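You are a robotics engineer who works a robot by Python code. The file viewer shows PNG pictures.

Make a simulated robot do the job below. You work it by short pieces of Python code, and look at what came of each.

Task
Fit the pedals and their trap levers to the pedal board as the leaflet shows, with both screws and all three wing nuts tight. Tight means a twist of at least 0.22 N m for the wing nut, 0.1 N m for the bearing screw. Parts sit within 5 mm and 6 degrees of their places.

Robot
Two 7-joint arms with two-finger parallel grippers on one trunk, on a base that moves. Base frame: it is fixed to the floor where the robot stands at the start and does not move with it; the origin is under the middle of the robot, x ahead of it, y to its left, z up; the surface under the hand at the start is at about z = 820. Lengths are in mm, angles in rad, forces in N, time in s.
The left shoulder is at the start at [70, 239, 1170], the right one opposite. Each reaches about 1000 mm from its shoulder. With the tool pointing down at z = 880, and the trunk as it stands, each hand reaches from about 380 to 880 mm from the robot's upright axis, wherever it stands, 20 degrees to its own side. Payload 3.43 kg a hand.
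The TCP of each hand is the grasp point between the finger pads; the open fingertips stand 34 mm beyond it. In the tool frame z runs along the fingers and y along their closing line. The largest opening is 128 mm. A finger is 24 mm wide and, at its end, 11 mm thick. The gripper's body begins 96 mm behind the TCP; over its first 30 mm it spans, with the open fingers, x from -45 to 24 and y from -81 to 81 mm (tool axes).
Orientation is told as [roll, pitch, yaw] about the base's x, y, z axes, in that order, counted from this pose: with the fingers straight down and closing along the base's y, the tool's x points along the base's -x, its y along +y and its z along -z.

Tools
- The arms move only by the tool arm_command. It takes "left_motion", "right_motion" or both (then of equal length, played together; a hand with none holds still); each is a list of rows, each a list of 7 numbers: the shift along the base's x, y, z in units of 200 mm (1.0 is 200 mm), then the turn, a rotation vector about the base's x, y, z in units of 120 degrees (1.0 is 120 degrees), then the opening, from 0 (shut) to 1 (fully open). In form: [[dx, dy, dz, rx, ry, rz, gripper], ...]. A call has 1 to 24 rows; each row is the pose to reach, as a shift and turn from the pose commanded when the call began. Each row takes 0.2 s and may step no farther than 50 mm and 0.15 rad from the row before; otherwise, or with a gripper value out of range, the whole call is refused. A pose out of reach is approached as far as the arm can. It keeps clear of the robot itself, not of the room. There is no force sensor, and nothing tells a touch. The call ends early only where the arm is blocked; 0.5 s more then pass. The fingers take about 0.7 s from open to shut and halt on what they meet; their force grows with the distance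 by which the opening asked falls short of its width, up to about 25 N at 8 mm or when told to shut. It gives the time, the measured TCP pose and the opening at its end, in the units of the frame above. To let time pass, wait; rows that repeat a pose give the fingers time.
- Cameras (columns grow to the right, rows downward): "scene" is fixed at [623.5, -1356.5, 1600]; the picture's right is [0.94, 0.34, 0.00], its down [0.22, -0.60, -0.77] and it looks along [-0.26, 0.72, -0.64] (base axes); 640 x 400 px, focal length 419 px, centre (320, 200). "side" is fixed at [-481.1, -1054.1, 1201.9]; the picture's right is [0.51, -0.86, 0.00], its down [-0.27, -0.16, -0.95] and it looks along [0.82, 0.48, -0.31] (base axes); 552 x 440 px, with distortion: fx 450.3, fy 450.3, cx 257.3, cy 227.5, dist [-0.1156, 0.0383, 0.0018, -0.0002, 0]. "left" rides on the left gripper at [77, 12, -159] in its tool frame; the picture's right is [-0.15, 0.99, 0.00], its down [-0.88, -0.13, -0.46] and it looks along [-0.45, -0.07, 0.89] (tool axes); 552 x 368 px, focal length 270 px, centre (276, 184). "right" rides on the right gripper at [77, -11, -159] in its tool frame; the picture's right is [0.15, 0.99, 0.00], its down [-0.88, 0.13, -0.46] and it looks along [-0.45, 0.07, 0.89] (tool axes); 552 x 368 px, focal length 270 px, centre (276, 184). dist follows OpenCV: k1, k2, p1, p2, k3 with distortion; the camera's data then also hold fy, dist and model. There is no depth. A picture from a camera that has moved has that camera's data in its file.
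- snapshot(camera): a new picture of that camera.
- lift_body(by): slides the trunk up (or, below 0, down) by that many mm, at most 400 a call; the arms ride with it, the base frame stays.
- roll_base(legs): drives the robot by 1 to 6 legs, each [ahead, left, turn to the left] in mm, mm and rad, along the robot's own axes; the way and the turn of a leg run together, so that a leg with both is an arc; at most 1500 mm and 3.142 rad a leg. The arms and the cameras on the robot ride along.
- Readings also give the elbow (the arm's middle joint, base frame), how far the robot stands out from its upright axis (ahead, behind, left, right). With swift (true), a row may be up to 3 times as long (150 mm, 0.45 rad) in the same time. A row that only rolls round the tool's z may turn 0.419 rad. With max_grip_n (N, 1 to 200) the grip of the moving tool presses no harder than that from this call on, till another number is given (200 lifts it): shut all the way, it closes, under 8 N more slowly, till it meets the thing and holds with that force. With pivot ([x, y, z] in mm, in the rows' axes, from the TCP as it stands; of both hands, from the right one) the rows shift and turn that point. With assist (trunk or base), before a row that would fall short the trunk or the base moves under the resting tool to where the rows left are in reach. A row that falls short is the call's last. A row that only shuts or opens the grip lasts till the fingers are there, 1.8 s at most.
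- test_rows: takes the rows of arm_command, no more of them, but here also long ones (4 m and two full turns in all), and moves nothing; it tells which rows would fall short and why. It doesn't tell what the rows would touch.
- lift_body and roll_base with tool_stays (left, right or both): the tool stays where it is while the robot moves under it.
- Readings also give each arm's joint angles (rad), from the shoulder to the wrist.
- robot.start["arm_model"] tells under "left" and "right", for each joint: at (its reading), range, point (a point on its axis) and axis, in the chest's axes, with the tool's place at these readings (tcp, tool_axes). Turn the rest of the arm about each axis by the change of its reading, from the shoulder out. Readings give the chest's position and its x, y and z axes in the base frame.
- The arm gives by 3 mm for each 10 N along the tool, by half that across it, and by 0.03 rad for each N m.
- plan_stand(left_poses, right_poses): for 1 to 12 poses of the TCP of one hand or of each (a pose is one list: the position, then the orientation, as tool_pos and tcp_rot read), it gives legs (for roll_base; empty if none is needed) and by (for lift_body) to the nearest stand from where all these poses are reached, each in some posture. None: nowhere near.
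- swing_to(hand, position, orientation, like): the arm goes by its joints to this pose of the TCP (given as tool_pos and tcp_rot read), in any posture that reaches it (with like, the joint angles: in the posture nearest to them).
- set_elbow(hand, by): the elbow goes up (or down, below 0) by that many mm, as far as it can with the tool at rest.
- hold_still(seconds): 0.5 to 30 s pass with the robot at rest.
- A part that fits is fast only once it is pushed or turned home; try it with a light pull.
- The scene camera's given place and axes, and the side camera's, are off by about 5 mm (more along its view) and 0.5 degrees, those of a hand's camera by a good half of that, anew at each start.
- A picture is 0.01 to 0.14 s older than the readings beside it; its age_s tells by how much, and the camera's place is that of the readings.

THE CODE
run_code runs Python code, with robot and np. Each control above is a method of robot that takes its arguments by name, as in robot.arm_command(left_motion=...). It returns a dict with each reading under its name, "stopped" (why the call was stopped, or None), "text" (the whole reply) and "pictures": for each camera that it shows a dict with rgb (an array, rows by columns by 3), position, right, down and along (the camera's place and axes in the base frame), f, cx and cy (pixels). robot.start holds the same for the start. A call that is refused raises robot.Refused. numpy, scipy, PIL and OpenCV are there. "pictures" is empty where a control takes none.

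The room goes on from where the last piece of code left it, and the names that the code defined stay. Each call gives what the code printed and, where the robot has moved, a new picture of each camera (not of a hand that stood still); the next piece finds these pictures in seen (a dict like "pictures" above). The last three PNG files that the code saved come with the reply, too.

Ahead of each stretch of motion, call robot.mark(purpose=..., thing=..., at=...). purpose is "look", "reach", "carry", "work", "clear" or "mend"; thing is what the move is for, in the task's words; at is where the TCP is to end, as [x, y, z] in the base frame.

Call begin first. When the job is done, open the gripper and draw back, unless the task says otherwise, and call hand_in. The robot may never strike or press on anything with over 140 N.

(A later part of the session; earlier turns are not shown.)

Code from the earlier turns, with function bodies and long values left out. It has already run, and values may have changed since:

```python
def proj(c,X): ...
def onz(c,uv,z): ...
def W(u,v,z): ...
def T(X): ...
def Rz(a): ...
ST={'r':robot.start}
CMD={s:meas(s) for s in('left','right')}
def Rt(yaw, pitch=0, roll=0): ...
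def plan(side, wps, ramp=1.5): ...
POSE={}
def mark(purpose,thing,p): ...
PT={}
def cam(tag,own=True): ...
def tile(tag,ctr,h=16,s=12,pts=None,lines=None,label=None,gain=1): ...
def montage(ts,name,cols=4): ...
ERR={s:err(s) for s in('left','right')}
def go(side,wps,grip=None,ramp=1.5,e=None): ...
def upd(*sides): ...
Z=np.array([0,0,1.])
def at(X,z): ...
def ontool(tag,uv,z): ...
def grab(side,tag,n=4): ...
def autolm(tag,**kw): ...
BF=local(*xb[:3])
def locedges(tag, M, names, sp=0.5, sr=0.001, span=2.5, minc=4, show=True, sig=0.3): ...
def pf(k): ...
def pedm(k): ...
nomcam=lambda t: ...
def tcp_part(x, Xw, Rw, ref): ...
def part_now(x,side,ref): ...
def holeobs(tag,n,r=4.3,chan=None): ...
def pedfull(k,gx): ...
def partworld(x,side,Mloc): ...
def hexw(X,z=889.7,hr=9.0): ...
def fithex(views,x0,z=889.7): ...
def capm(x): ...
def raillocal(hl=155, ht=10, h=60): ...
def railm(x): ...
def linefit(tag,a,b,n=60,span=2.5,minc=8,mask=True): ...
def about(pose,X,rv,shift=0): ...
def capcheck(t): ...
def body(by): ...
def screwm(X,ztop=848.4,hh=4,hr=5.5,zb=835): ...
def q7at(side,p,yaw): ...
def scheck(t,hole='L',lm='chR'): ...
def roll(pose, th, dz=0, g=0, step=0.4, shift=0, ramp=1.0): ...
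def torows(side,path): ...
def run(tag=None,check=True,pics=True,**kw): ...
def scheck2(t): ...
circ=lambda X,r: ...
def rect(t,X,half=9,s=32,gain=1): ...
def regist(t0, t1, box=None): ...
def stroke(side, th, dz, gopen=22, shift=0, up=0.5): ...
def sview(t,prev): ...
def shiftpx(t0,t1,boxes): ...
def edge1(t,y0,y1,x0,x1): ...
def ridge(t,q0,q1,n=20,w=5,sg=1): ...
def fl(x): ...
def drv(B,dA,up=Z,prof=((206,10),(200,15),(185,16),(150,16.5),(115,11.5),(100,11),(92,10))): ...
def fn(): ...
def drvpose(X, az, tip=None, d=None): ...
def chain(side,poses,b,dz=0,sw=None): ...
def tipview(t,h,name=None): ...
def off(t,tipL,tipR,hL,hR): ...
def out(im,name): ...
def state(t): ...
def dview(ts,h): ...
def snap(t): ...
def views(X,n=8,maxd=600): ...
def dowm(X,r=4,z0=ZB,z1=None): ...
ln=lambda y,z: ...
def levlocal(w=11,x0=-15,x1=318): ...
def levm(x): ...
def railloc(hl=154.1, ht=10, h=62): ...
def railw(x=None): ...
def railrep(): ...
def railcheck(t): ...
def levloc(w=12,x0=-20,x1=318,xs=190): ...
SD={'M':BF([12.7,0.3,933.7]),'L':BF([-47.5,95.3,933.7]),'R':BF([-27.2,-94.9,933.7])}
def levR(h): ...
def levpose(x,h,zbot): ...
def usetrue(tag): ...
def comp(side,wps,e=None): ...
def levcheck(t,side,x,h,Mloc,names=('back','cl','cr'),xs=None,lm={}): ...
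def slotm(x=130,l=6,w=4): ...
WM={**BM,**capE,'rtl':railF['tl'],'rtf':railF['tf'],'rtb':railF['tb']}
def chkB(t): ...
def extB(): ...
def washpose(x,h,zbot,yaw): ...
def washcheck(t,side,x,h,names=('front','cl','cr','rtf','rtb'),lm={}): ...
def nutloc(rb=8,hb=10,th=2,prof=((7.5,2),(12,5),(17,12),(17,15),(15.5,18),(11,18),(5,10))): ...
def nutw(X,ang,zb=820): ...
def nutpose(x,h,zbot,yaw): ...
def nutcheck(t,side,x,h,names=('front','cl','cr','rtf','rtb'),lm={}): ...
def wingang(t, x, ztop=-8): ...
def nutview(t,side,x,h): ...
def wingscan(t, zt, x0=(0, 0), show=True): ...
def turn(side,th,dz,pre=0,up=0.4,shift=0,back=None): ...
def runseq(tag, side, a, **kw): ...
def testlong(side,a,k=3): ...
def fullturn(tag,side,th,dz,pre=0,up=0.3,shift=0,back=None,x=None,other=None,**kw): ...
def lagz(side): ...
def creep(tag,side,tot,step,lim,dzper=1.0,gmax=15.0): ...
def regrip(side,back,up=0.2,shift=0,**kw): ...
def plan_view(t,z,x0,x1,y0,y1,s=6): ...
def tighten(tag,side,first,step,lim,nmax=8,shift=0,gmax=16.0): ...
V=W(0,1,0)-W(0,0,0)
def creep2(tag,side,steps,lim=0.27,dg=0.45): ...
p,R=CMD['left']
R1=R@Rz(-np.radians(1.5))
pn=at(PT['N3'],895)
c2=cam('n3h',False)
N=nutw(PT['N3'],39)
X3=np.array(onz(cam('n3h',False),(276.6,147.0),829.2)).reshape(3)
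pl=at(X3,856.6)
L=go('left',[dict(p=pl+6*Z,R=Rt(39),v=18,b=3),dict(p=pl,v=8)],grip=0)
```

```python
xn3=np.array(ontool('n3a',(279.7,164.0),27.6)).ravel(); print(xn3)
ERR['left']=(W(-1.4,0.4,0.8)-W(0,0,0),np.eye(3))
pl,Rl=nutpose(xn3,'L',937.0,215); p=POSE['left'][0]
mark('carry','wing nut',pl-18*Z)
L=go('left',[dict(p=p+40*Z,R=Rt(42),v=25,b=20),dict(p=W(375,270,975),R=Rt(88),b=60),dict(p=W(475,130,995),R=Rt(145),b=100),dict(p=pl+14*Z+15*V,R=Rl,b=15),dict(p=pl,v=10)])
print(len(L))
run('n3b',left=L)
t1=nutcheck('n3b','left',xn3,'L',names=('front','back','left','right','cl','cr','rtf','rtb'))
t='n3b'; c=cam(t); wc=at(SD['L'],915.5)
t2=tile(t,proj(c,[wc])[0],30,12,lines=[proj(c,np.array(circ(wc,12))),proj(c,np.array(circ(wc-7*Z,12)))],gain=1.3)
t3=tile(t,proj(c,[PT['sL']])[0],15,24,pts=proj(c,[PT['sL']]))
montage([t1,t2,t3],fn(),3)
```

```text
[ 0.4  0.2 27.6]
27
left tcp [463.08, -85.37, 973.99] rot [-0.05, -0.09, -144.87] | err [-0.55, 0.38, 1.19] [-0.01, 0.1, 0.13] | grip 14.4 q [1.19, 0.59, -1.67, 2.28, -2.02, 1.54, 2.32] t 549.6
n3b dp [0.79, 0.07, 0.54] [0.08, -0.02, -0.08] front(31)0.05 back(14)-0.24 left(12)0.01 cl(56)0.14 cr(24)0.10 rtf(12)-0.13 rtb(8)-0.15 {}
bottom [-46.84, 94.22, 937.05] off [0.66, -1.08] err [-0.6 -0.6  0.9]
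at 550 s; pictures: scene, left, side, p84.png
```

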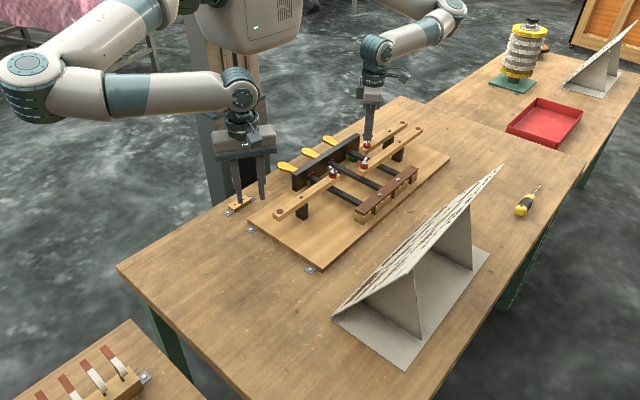

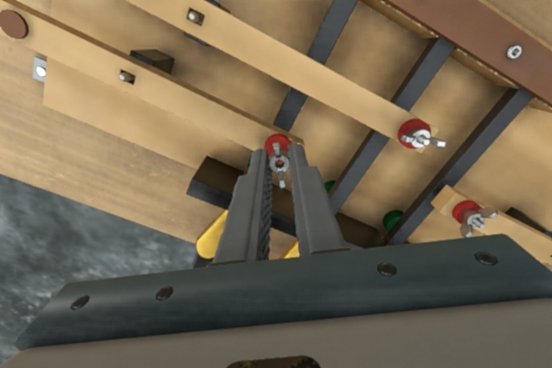

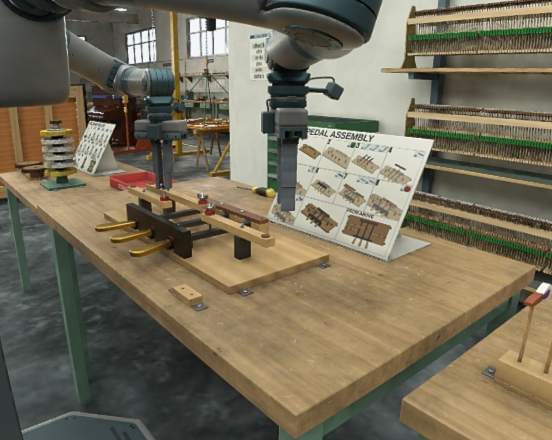

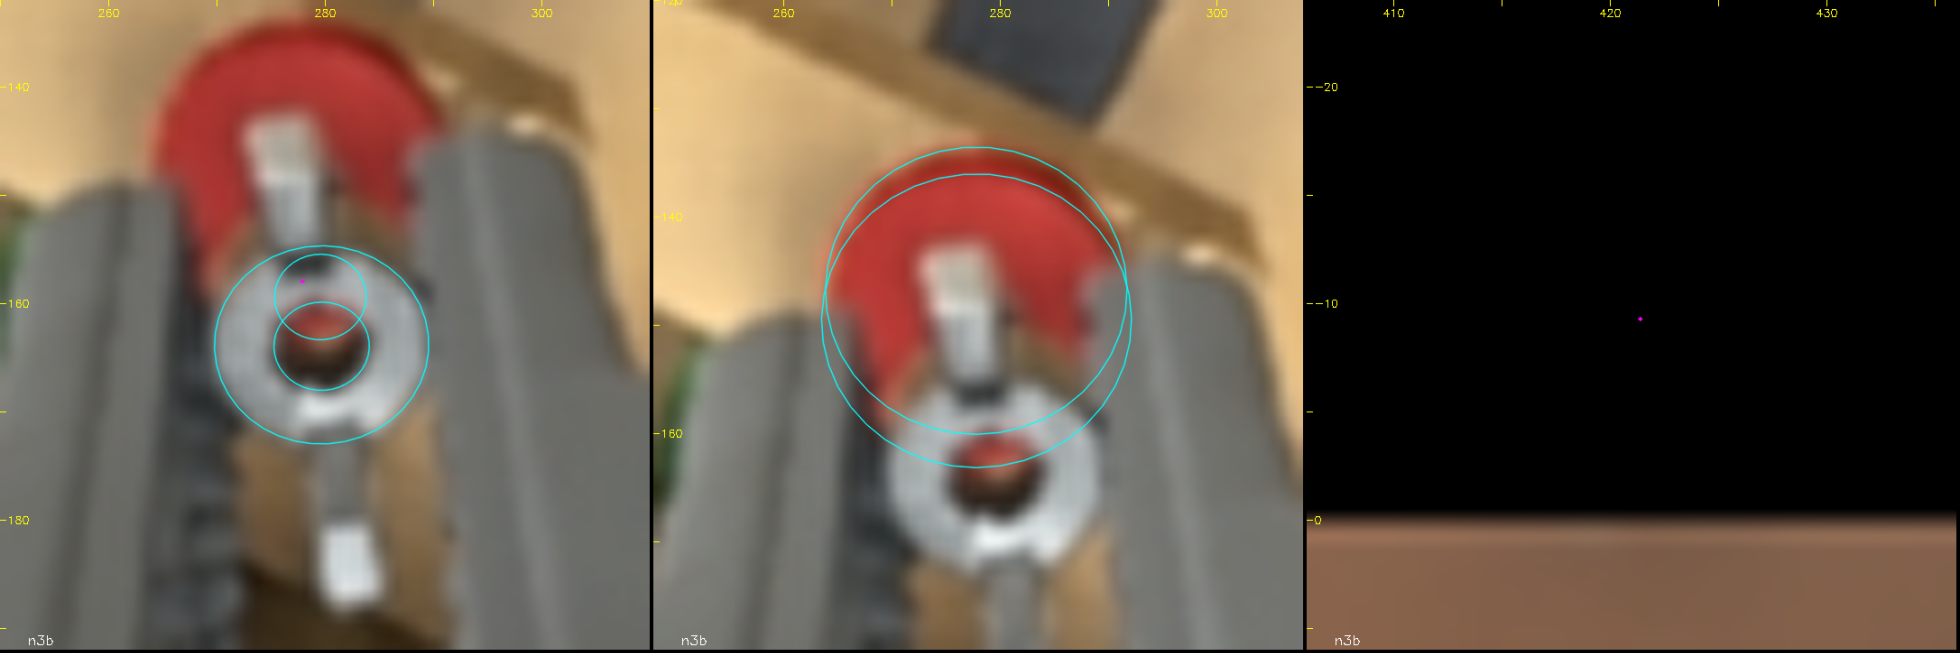

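```python
p,R=CMD['left']; d=BF([-0.55,1.15,0])-BF([0,0,0])
run('n3c',left=plan('left',[dict(p=p+d-0.5*Z,v=2,b=.2),dict(p=p+d-9*Z,v=2.5)]))
t1=nutcheck('n3c','left',xn3,'L',names=('front','back','left','right','cl','cr','rtf','rtb'))
montage([t1],fn(),1)
```

```text
left tcp [462.12, -84.4, 966.13] rot [-0.01, -0.09, -144.84] | err [-0.95, 0.21, 2.33] [-0.04, 0.08, 0.16] | grip 14.4 q [1.18, 0.6, -1.68, 2.27, -2.04, 1.54, 2.31] t 551.0
n3c dp [0.22, -0.11, 0.09] [0.04, 0.01, -0.09] front(32)0.05 back(11)-0.19 left(15)-0.12 cl(52)0.11 cr(19)0.05 rtf(11)-0.28 rtb(8)0.53 {}
bottom [-47.64, 96.02, 929.46] off [-0.14, 0.72] err [-0.9  0.   2.3]
at 551 s; pictures: scene, left, side, p85.png
```

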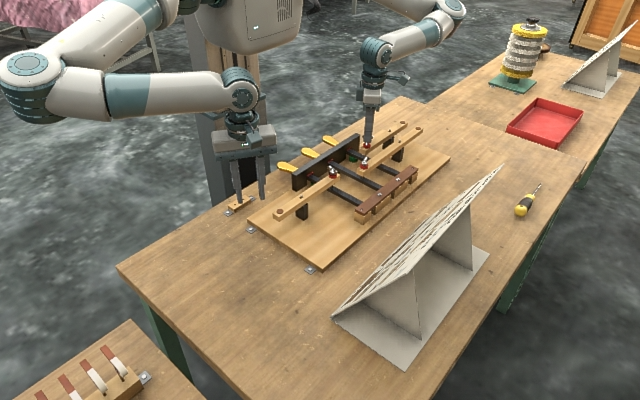

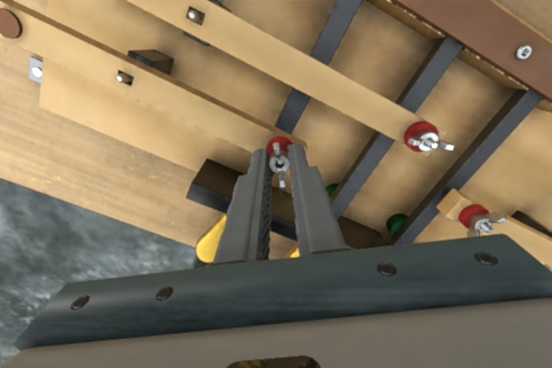

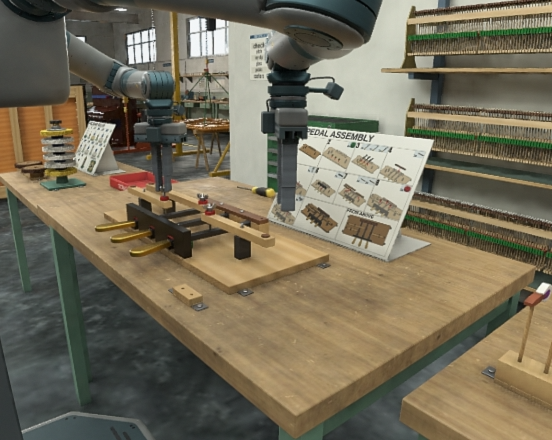

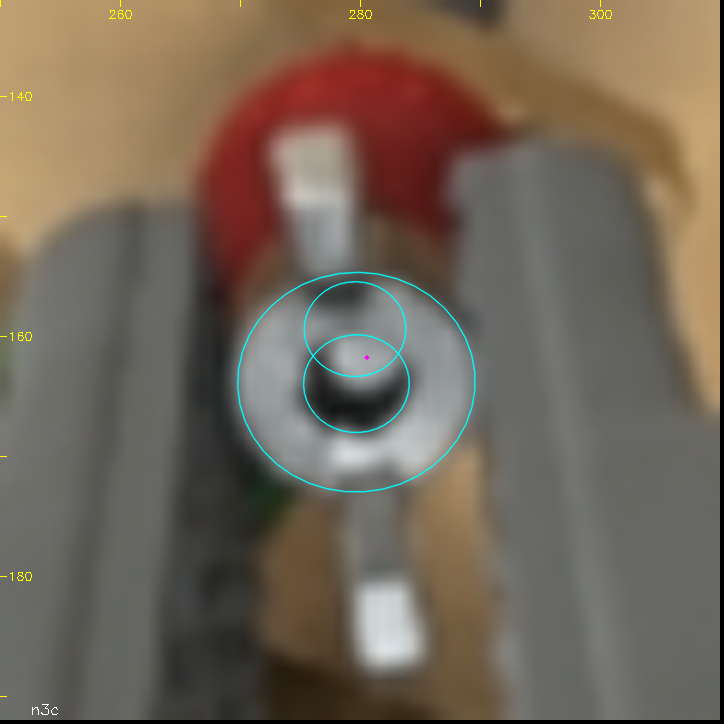

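```python
p,R=CMD['left']
a=plan('left',[dict(p=p-9.3*Z-0.3*V,v=3.5)])
mark('work','wing nut',p-10.1*Z)
a+=roll(a[-1][:2],np.radians(310),dz=0.85,g=0,shift=W(0.5,0.0,0)-W(0,0,0))
run('n3d',left=a)
montage([nutview('n3d','left',xn3,'L')],fn(),1); print(wingscan('n3d',27.6)); print(T(np.array(ST['r']['left_elbow'])))
```

```text
left tcp [461.64, -83.66, 955.0] rot [0.05, -0.07, -95.0] | err [-1.94, 1.24, 1.35] [-0.07, -0.04, -0.0] | grip 13.5 q [1.8, 0.23, -2.53, 2.25, -2.05, 0.74, -2.67] t 555.6
(np.int64(-20), 103.5)
[ 548.5  118.9 1449.3]
at 556 s; pictures: scene, left, side, p86.png
```

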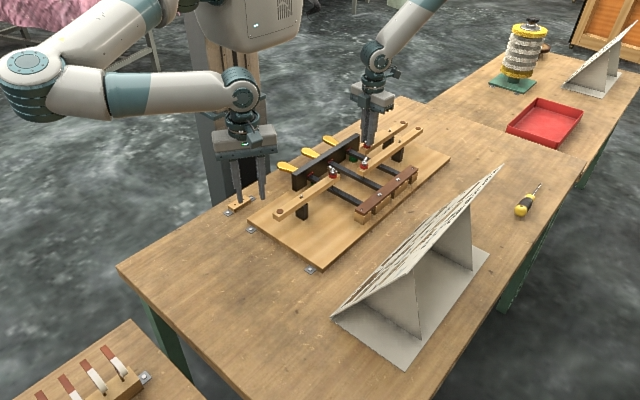

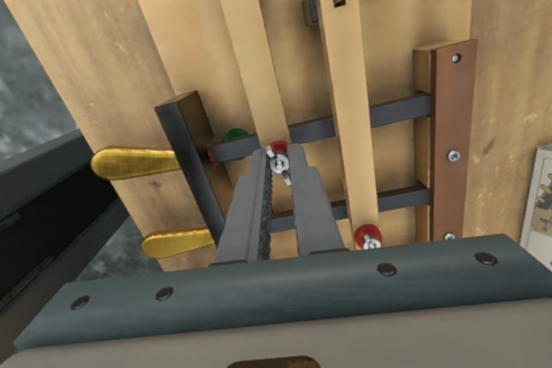

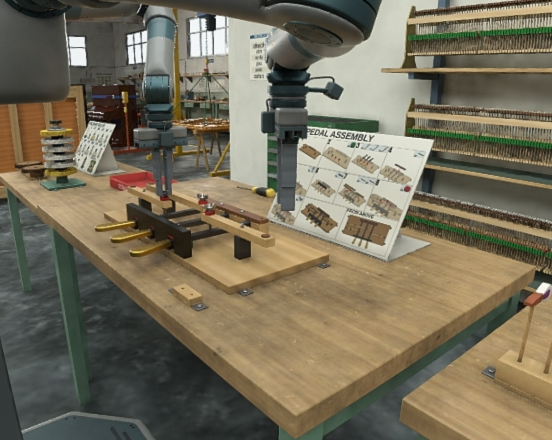

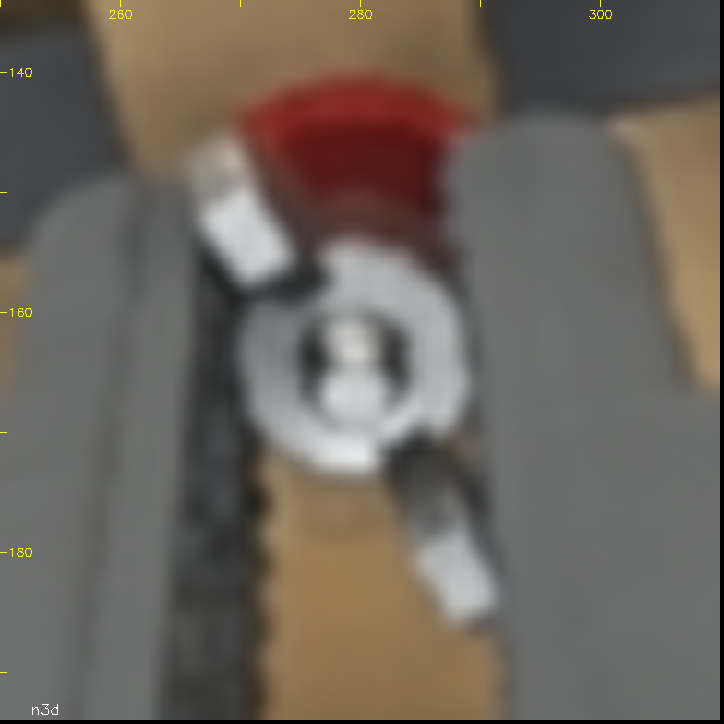

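```python
fullturn('n3e','left',2*np.pi,1.0,up=0.8,pre=np.radians(12),shift=W(0,0,0)-W(0,0,0))
t1=nutview('n3e','left',xn3,'L'); print(wingscan('n3e',27.6))
assert lagz('left')<0.25 and ST['r']['left_grip_width']<14
fullturn('n3f','left',2*np.pi,1.0,up=0.3)
montage([t1,nutview('n3f','left',xn3,'L')],fn(),2); print(wingscan('n3f',27.6))
```

```text
regrip 13.6 [0.87, 0.58, -1.34, 2.26, -2.14, 1.78, 2.82]
left tcp [462.77, -84.57, 954.91] rot [-0.26, -0.05, -106.91] | err [-0.81, 0.34, 1.46] [0.03, 0.26, 0.09] | grip 13.5 q [1.7, 0.35, -2.37, 2.25, -2.0, 0.92, -3.01] t 566.3
(np.int64(-21), 117.3)
regrip 13.5 [0.87, 0.58, -1.34, 2.26, -2.15, 1.78, 2.82]
left tcp [463.2, -84.44, 953.27] rot [0.0, -0.3, -106.74] | err [-0.37, 0.47, 0.52] [-0.29, 0.08, 0.26] | grip 13.5 q [1.7, 0.35, -2.38, 2.25, -2.01, 0.92, -3.0] t 576.5
(np.int64(-21), 109.3)
at 577 s; pictures: scene, left, side, p87.png
```

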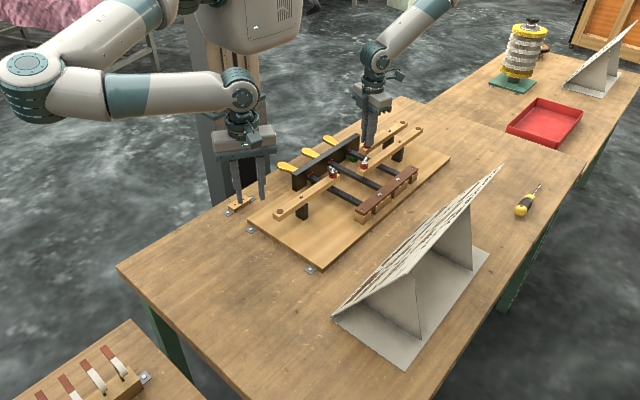

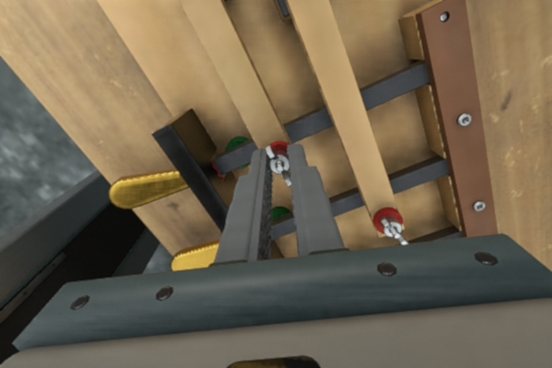

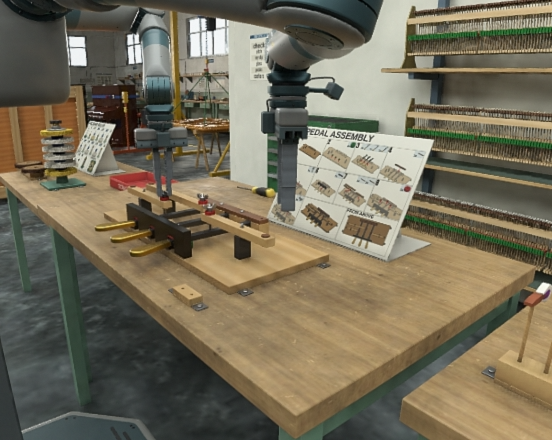

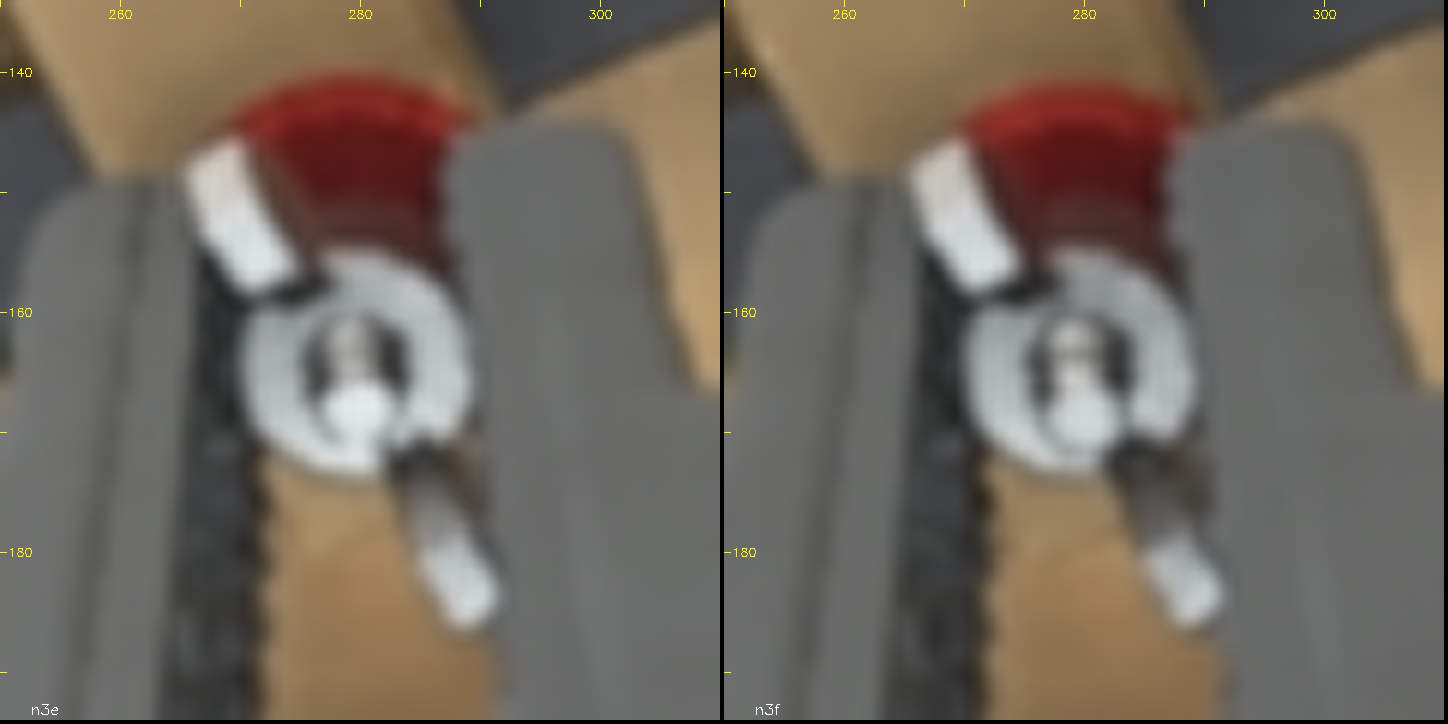

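```python
regrip('left',360,up=0.4,max_grip_n=200)
hit=creep2('n3g','left',[45,180,45,45,45],lim=0.33)
montage([tile('n3g',(280,165),30,12)],fn(),1); print(wingscan('n3g',27.6))
```

```text
regrip 13.1 0.14 [0.86, 0.58, -1.33, 2.26, -2.15, 1.78, 2.81]
45 lag 0.05 grip 13.1 err [-3.2, 0.3, 2.3] q7 2.09
225 lag 0.02 grip 13.1 err [-1.0, 0.6, 2.0] q7 -0.84
270 lag -0.19 grip 13.1 err [-1.0, 0.6, 2.0] q7 -1.57
315 lag -0.05 grip 13.1 err [-1.0, 0.4, 2.0] q7 -2.3
360 lag 0.08 grip 13.1 err [-1.1, 0.3, 2.1] q7 -3.0
left tcp [462.83, -84.47, 953.59] rot [-0.17, -0.09, -106.9] | err [-0.75, 0.43, 1.44] [-0.04, 0.19, 0.1] | grip 13.1 q [1.69, 0.35, -2.37, 2.25, -2.01, 0.92, -3.0] t 588.9
(np.int64(-20), 89.5)
at 589 s; pictures: scene, side, p88.png
```

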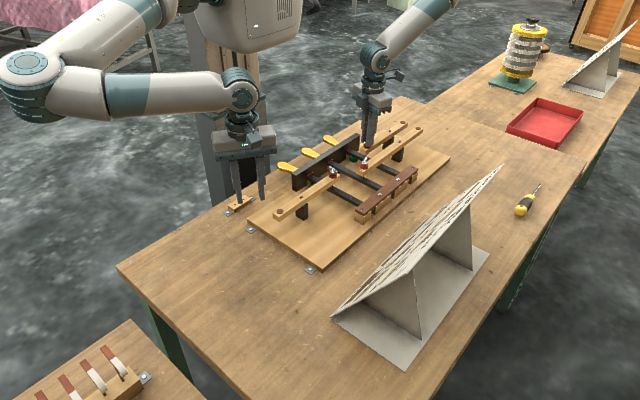

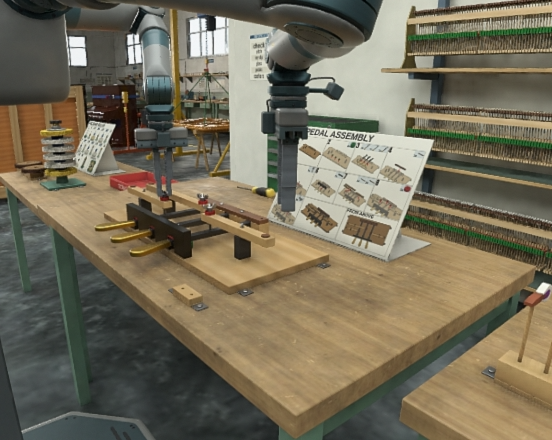

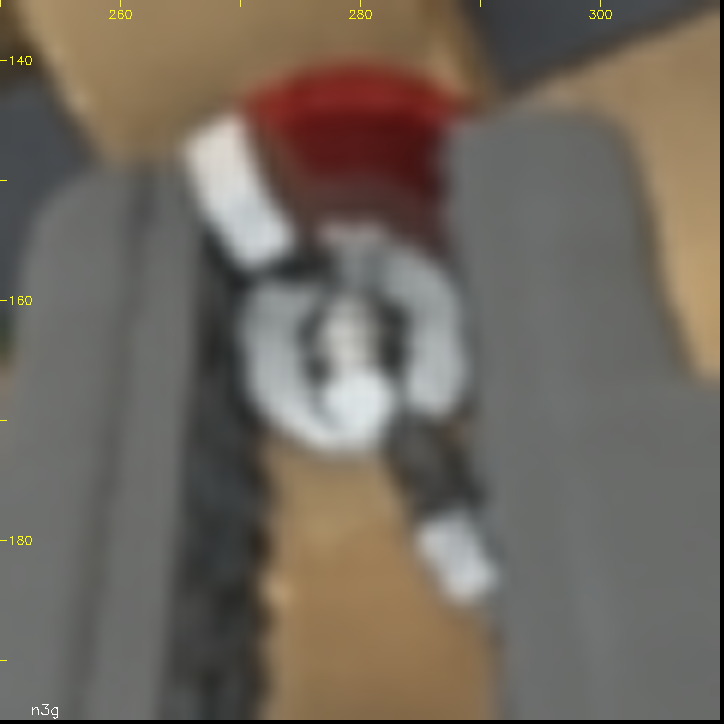

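```python
regrip('left',360,up=0.2,shift=W(0.4,0,0)-W(0,0,0))
hit=creep2('n3i','left',[45]*8,lim=0.30)
montage([tile('n3i',(280,165),30,12)],fn(),1); print(wingscan('n3i',27.6))
```

```text
regrip 13.1 -0.03 [0.85, 0.58, -1.32, 2.24, -2.15, 1.78, 2.8]
45 lag 0.22 grip 13.1 err [-1.4, 0.6, 2.4] q7 2.08
90 lag 0.46 grip 13.1 err [-1.3, 0.6, 2.4] q7 1.36
left tcp [463.72, -84.17, 954.02] rot [0.04, -0.15, 163.46] | err [-0.25, 0.73, 1.92] [0.0, 0.15, 0.46] | grip 13.1 q [1.08, 0.6, -1.6, 2.25, -2.08, 1.59, 1.36] t 596.3
(np.int64(-22), 103.0)
at 596 s; pictures: scene, left, side, p89.png
```

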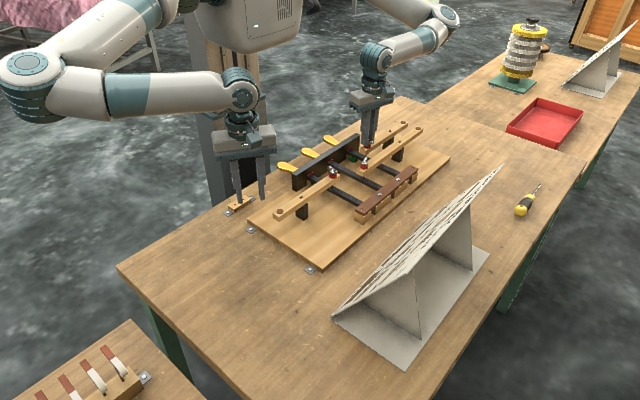

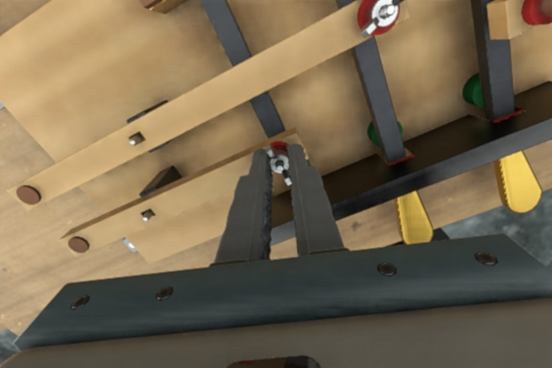

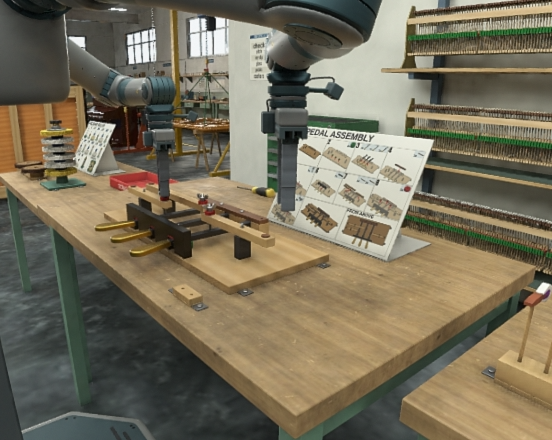

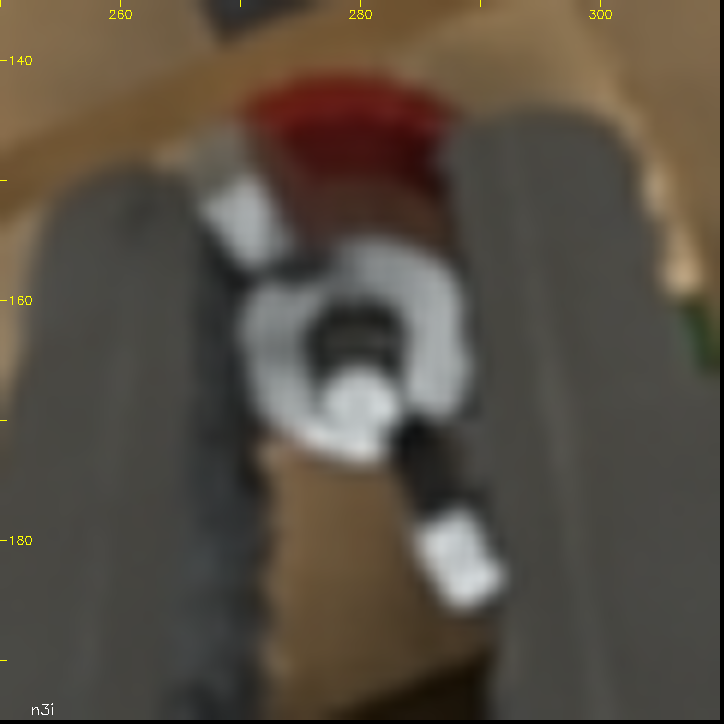

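```python
hit=creep2('n3j','left',[20,12,10,10],lim=0.75,dg=1.0)
montage([tile('n3j',(280,165),30,12)],fn(),1); print(wingscan('n3j',27.6))
```

```text
20 lag 0.58 grip 13.1 err [-1.3, 0.6, 2.5] q7 1.04
32 lag 0.72 grip 13.1 err [-1.3, 0.6, 2.5] q7 0.84
42 lag 0.58 grip 13.2 err [-1.4, 0.5, 2.4] q7 0.68
52 lag 0.78 grip 13.2 err [-1.4, 0.5, 2.4] q7 0.52
left tcp [463.3, -84.14, 953.41] rot [0.09, -0.16, 111.79] | err [-0.67, 0.76, 1.45] [0.12, 0.14, 0.79] | grip 13.2 q [1.2, 0.59, -1.75, 2.24, -2.05, 1.47, 0.52] t 600.0
(np.int64(-22), 76.5)
at 600 s; pictures: scene, left, side, p90.png
```

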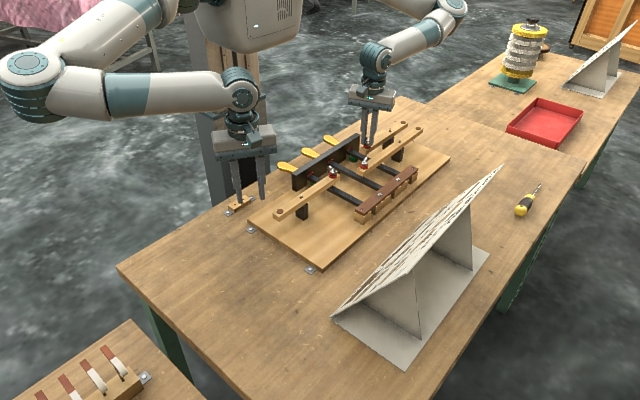

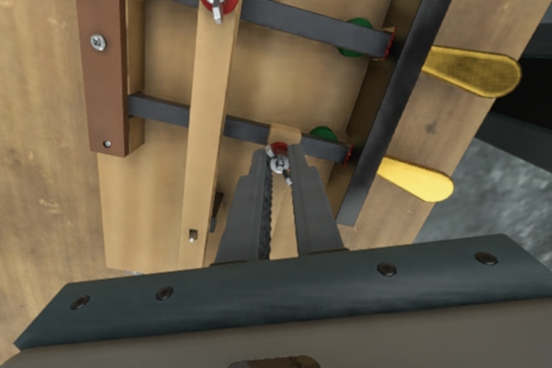

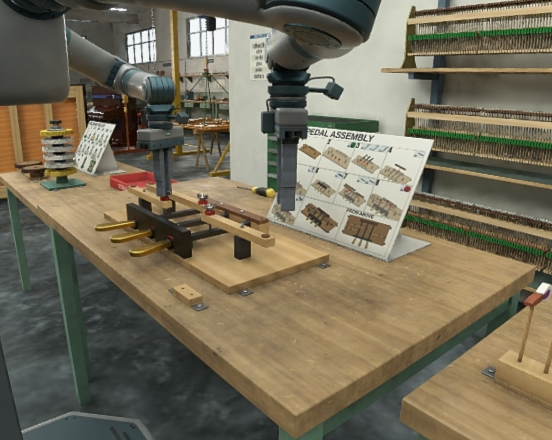

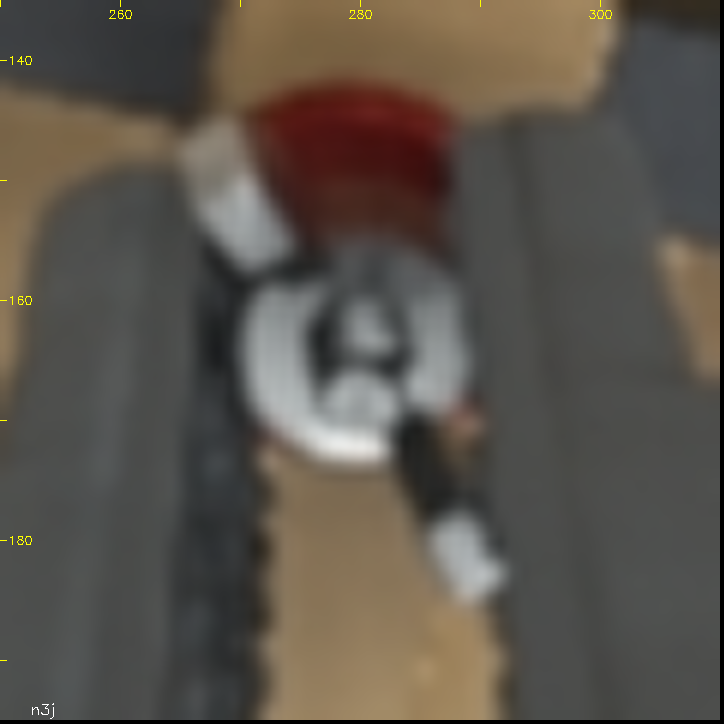

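```python
hit=creep2('n3k','left',[20,20,20,15,15],lim=1.1,dg=0.55)
montage([tile('n3k',(280,165),30,12)],fn(),1); print(wingscan('n3k',27.6))
```

```text
20 lag 0.61 grip 13.2 err [-1.3, 0.4, 2.5] q7 0.19
40 lag 0.73 grip 13.3 err [-1.4, 0.4, 2.6] q7 -0.14
60 lag 1.94 grip 17.0 err [-1.4, 1.0, 2.5] q7 -0.45
left tcp [463.03, -84.02, 953.52] rot [0.31, -0.17, 52.95] | err [-0.94, 0.88, 1.73] [0.32, 0.14, 1.95] | grip 17.0 q [1.32, 0.56, -1.91, 2.24, -2.03, 1.35, -0.44] t 603.1
(np.int64(-30), 68.4)
at 603 s; pictures: scene, left, side, p91.png
```

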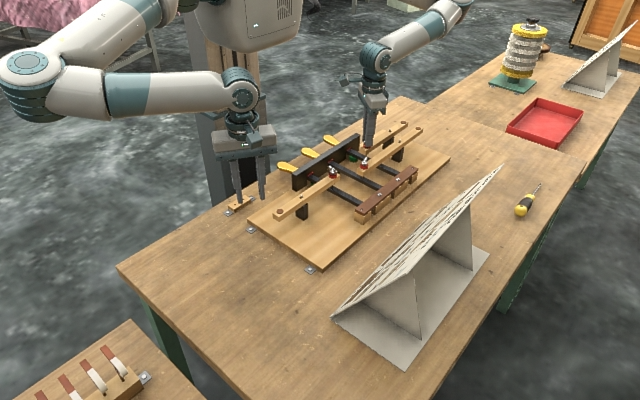

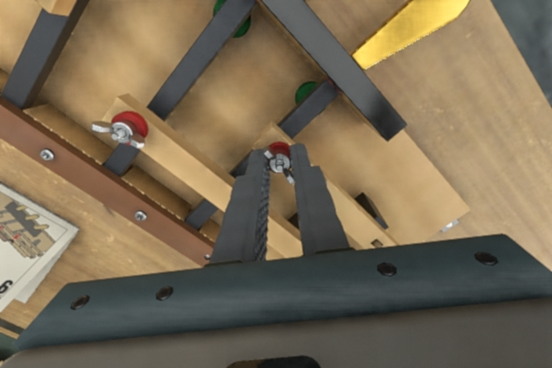

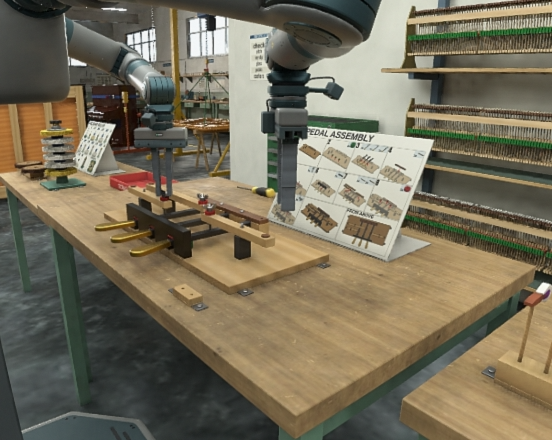

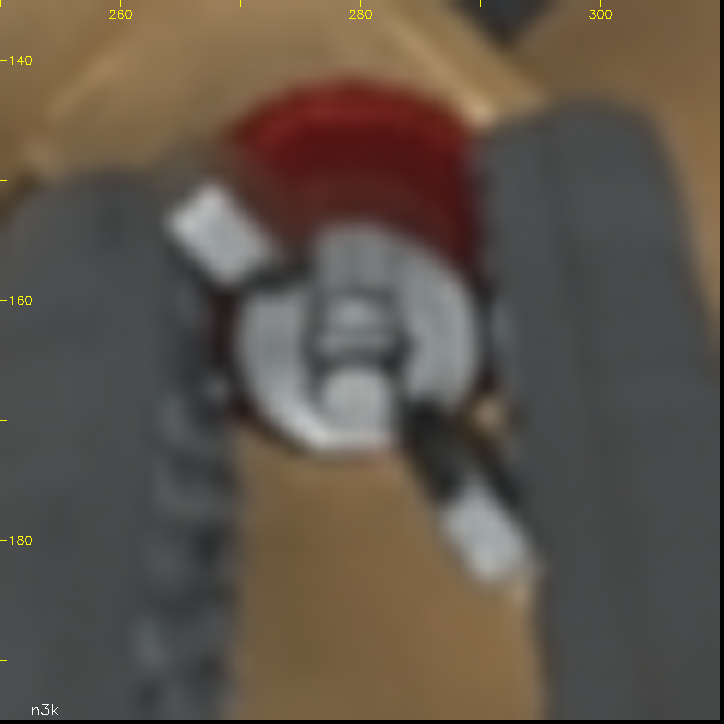

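```python
p,R=CMD['left']; R1=R@Rz(-np.radians(8))
mark('clear','wing nut',p+40*Z)
run('n3l',check=False,left=[(p,R@Rz(-np.radians(4)),0),(p,R1,36)])
t='n3l'; grab('left',t,8); autolm(t); locedges(t,WM,['front','back','cl','cr','rtf','rtb','left'],minc=3); c=cam(t)
N=nutw(SD['M'],109,915.3)
montage([tile(t,proj(c,[SD['M']-6*Z])[0],30,12,lines=[proj(c,v) for v in N.values()],pts=proj(c,[SD['M']])),tile(t,proj(c,[SD['M']-6*Z])[0],30,12),tile(t,(280,163),30,12,pts=proj(c,[SD['L']]))],fn(),3)
```

```text
left tcp [463.25, -84.75, 953.32] rot [0.04, -0.05, 58.94] | err [-0.72, 0.16, 1.54] [0.06, 0.01, -0.06] | grip 36.3 q [1.33, 0.56, -1.9, 2.25, -2.03, 1.36, -0.34] t 604.3
n3l dp [-0.53, 0.17, 0.63] [0.02, -0.12, 0.01] front(27)-0.20 back(5)0.10 cl(59)-0.13 cr(55)-0.02 rtf(39)-0.44 rtb(39)1.06 {}
at 604 s; pictures: scene, left, side, p92.png
```

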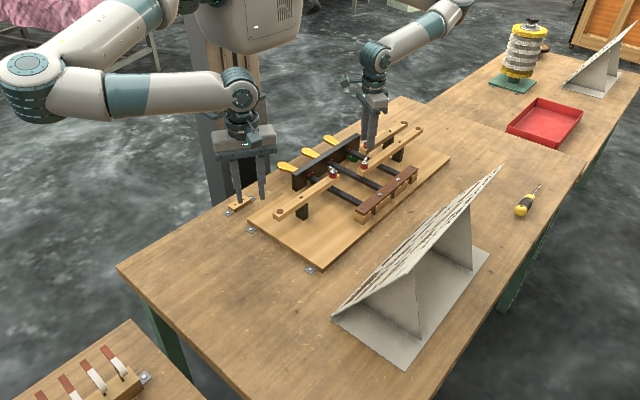

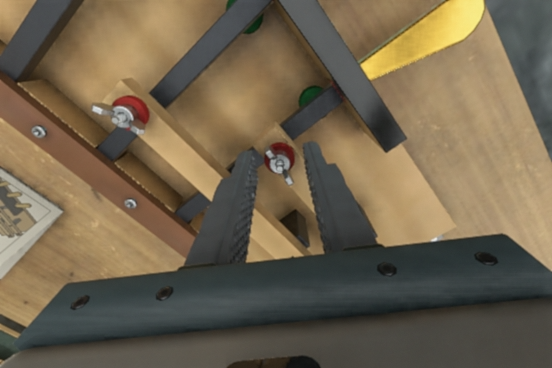

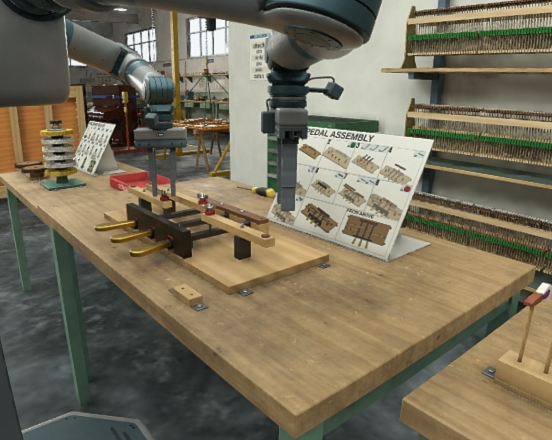

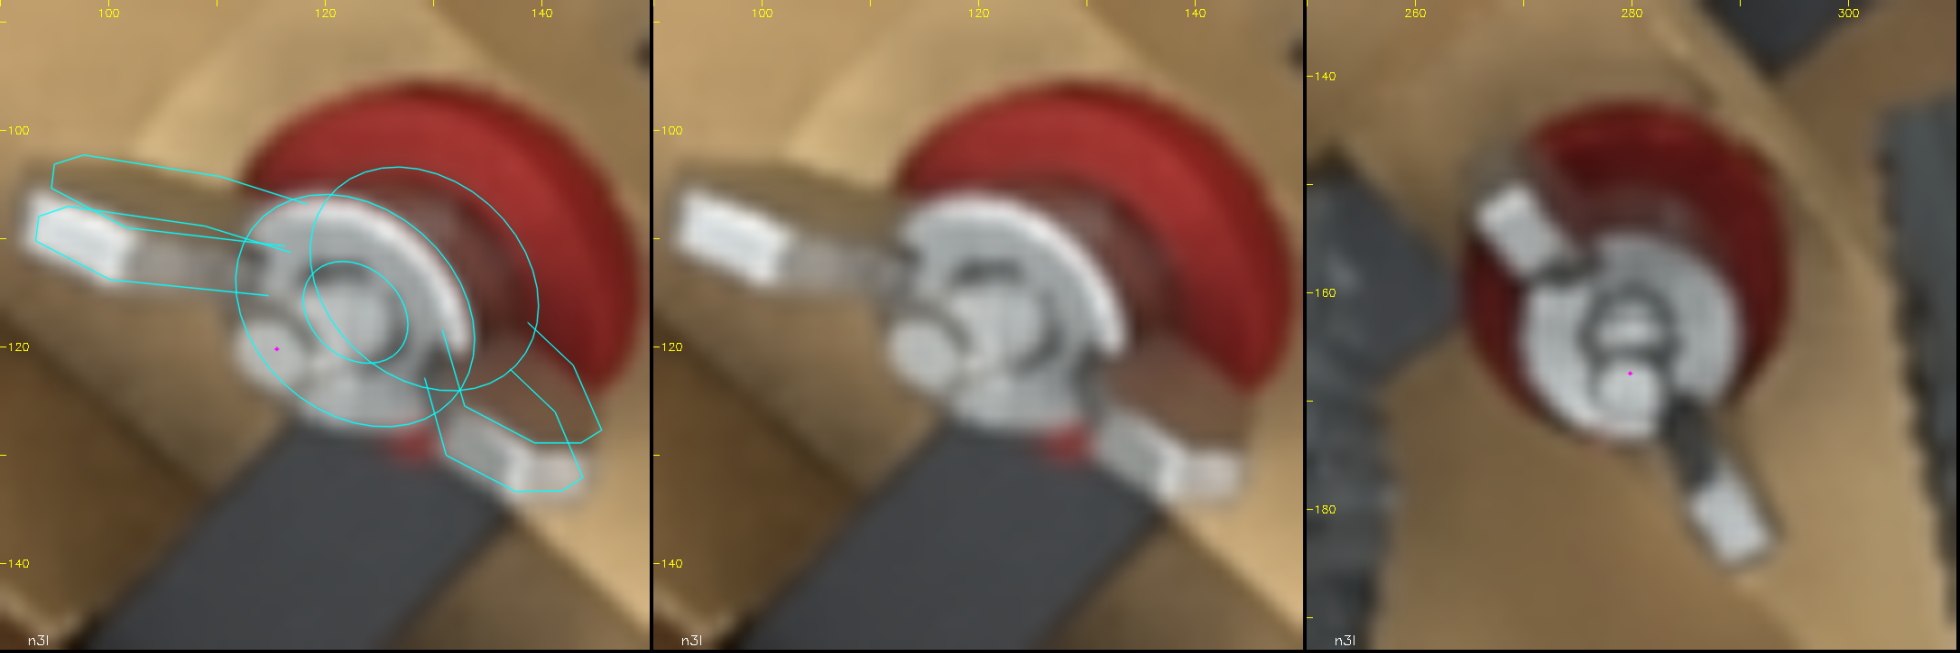

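```python
p,R=CMD['left']; pm=W(524.7,-179.2,952.4)
mark('reach','wing nut',pm)
L=plan('left',[dict(p=p+36*Z,v=25,b=12),dict(p=pm+36*Z,R=Rt(96),g=32,b=12),dict(p=pm,v=16)]); L.append((L[-1][0],L[-1][1],0))
run('n2m',left=L)
t1=tile('n2m',(280,165),30,12); print(wingscan('n2m',28))
assert 12.5<ST['r']['left_grip_width']<15
mark('work','wing nut',pm)
tighten('n2n','left',12,6,1.15,nmax=3,gmax=14.3)
montage([t1,tile('n2n',(280,165),30,12)],fn(),2); print(wingscan('n2n',28))
```

```text
left tcp [524.75, -178.95, 953.44] rot [0.19, 0.03, 95.98] | err [0.05, 0.25, 1.04] [-0.05, 0.18, -0.02] | grip 13.8 q [1.28, 0.35, -1.76, 1.97, -1.94, 1.42, 0.21] t 607.2
(np.int64(-12), 59.5)
12 lag 1.03 grip 13.7 err [-0.9, 0.3, 1.6]
18 lag 1.64 grip 14.3 err [-0.9, 0.4, 1.6]
left tcp [524.6, -179.43, 954.22] rot [-0.15, 0.19, 79.62] | err [-0.1, -0.23, 1.82] [-0.21, -0.11, 1.62] | grip 14.3 q [1.3, 0.34, -1.79, 1.97, -1.94, 1.39, -0.06] t 608.9
(np.int64(-24), 63.3)
at 609 s; pictures: scene, left, side, p93.png
```

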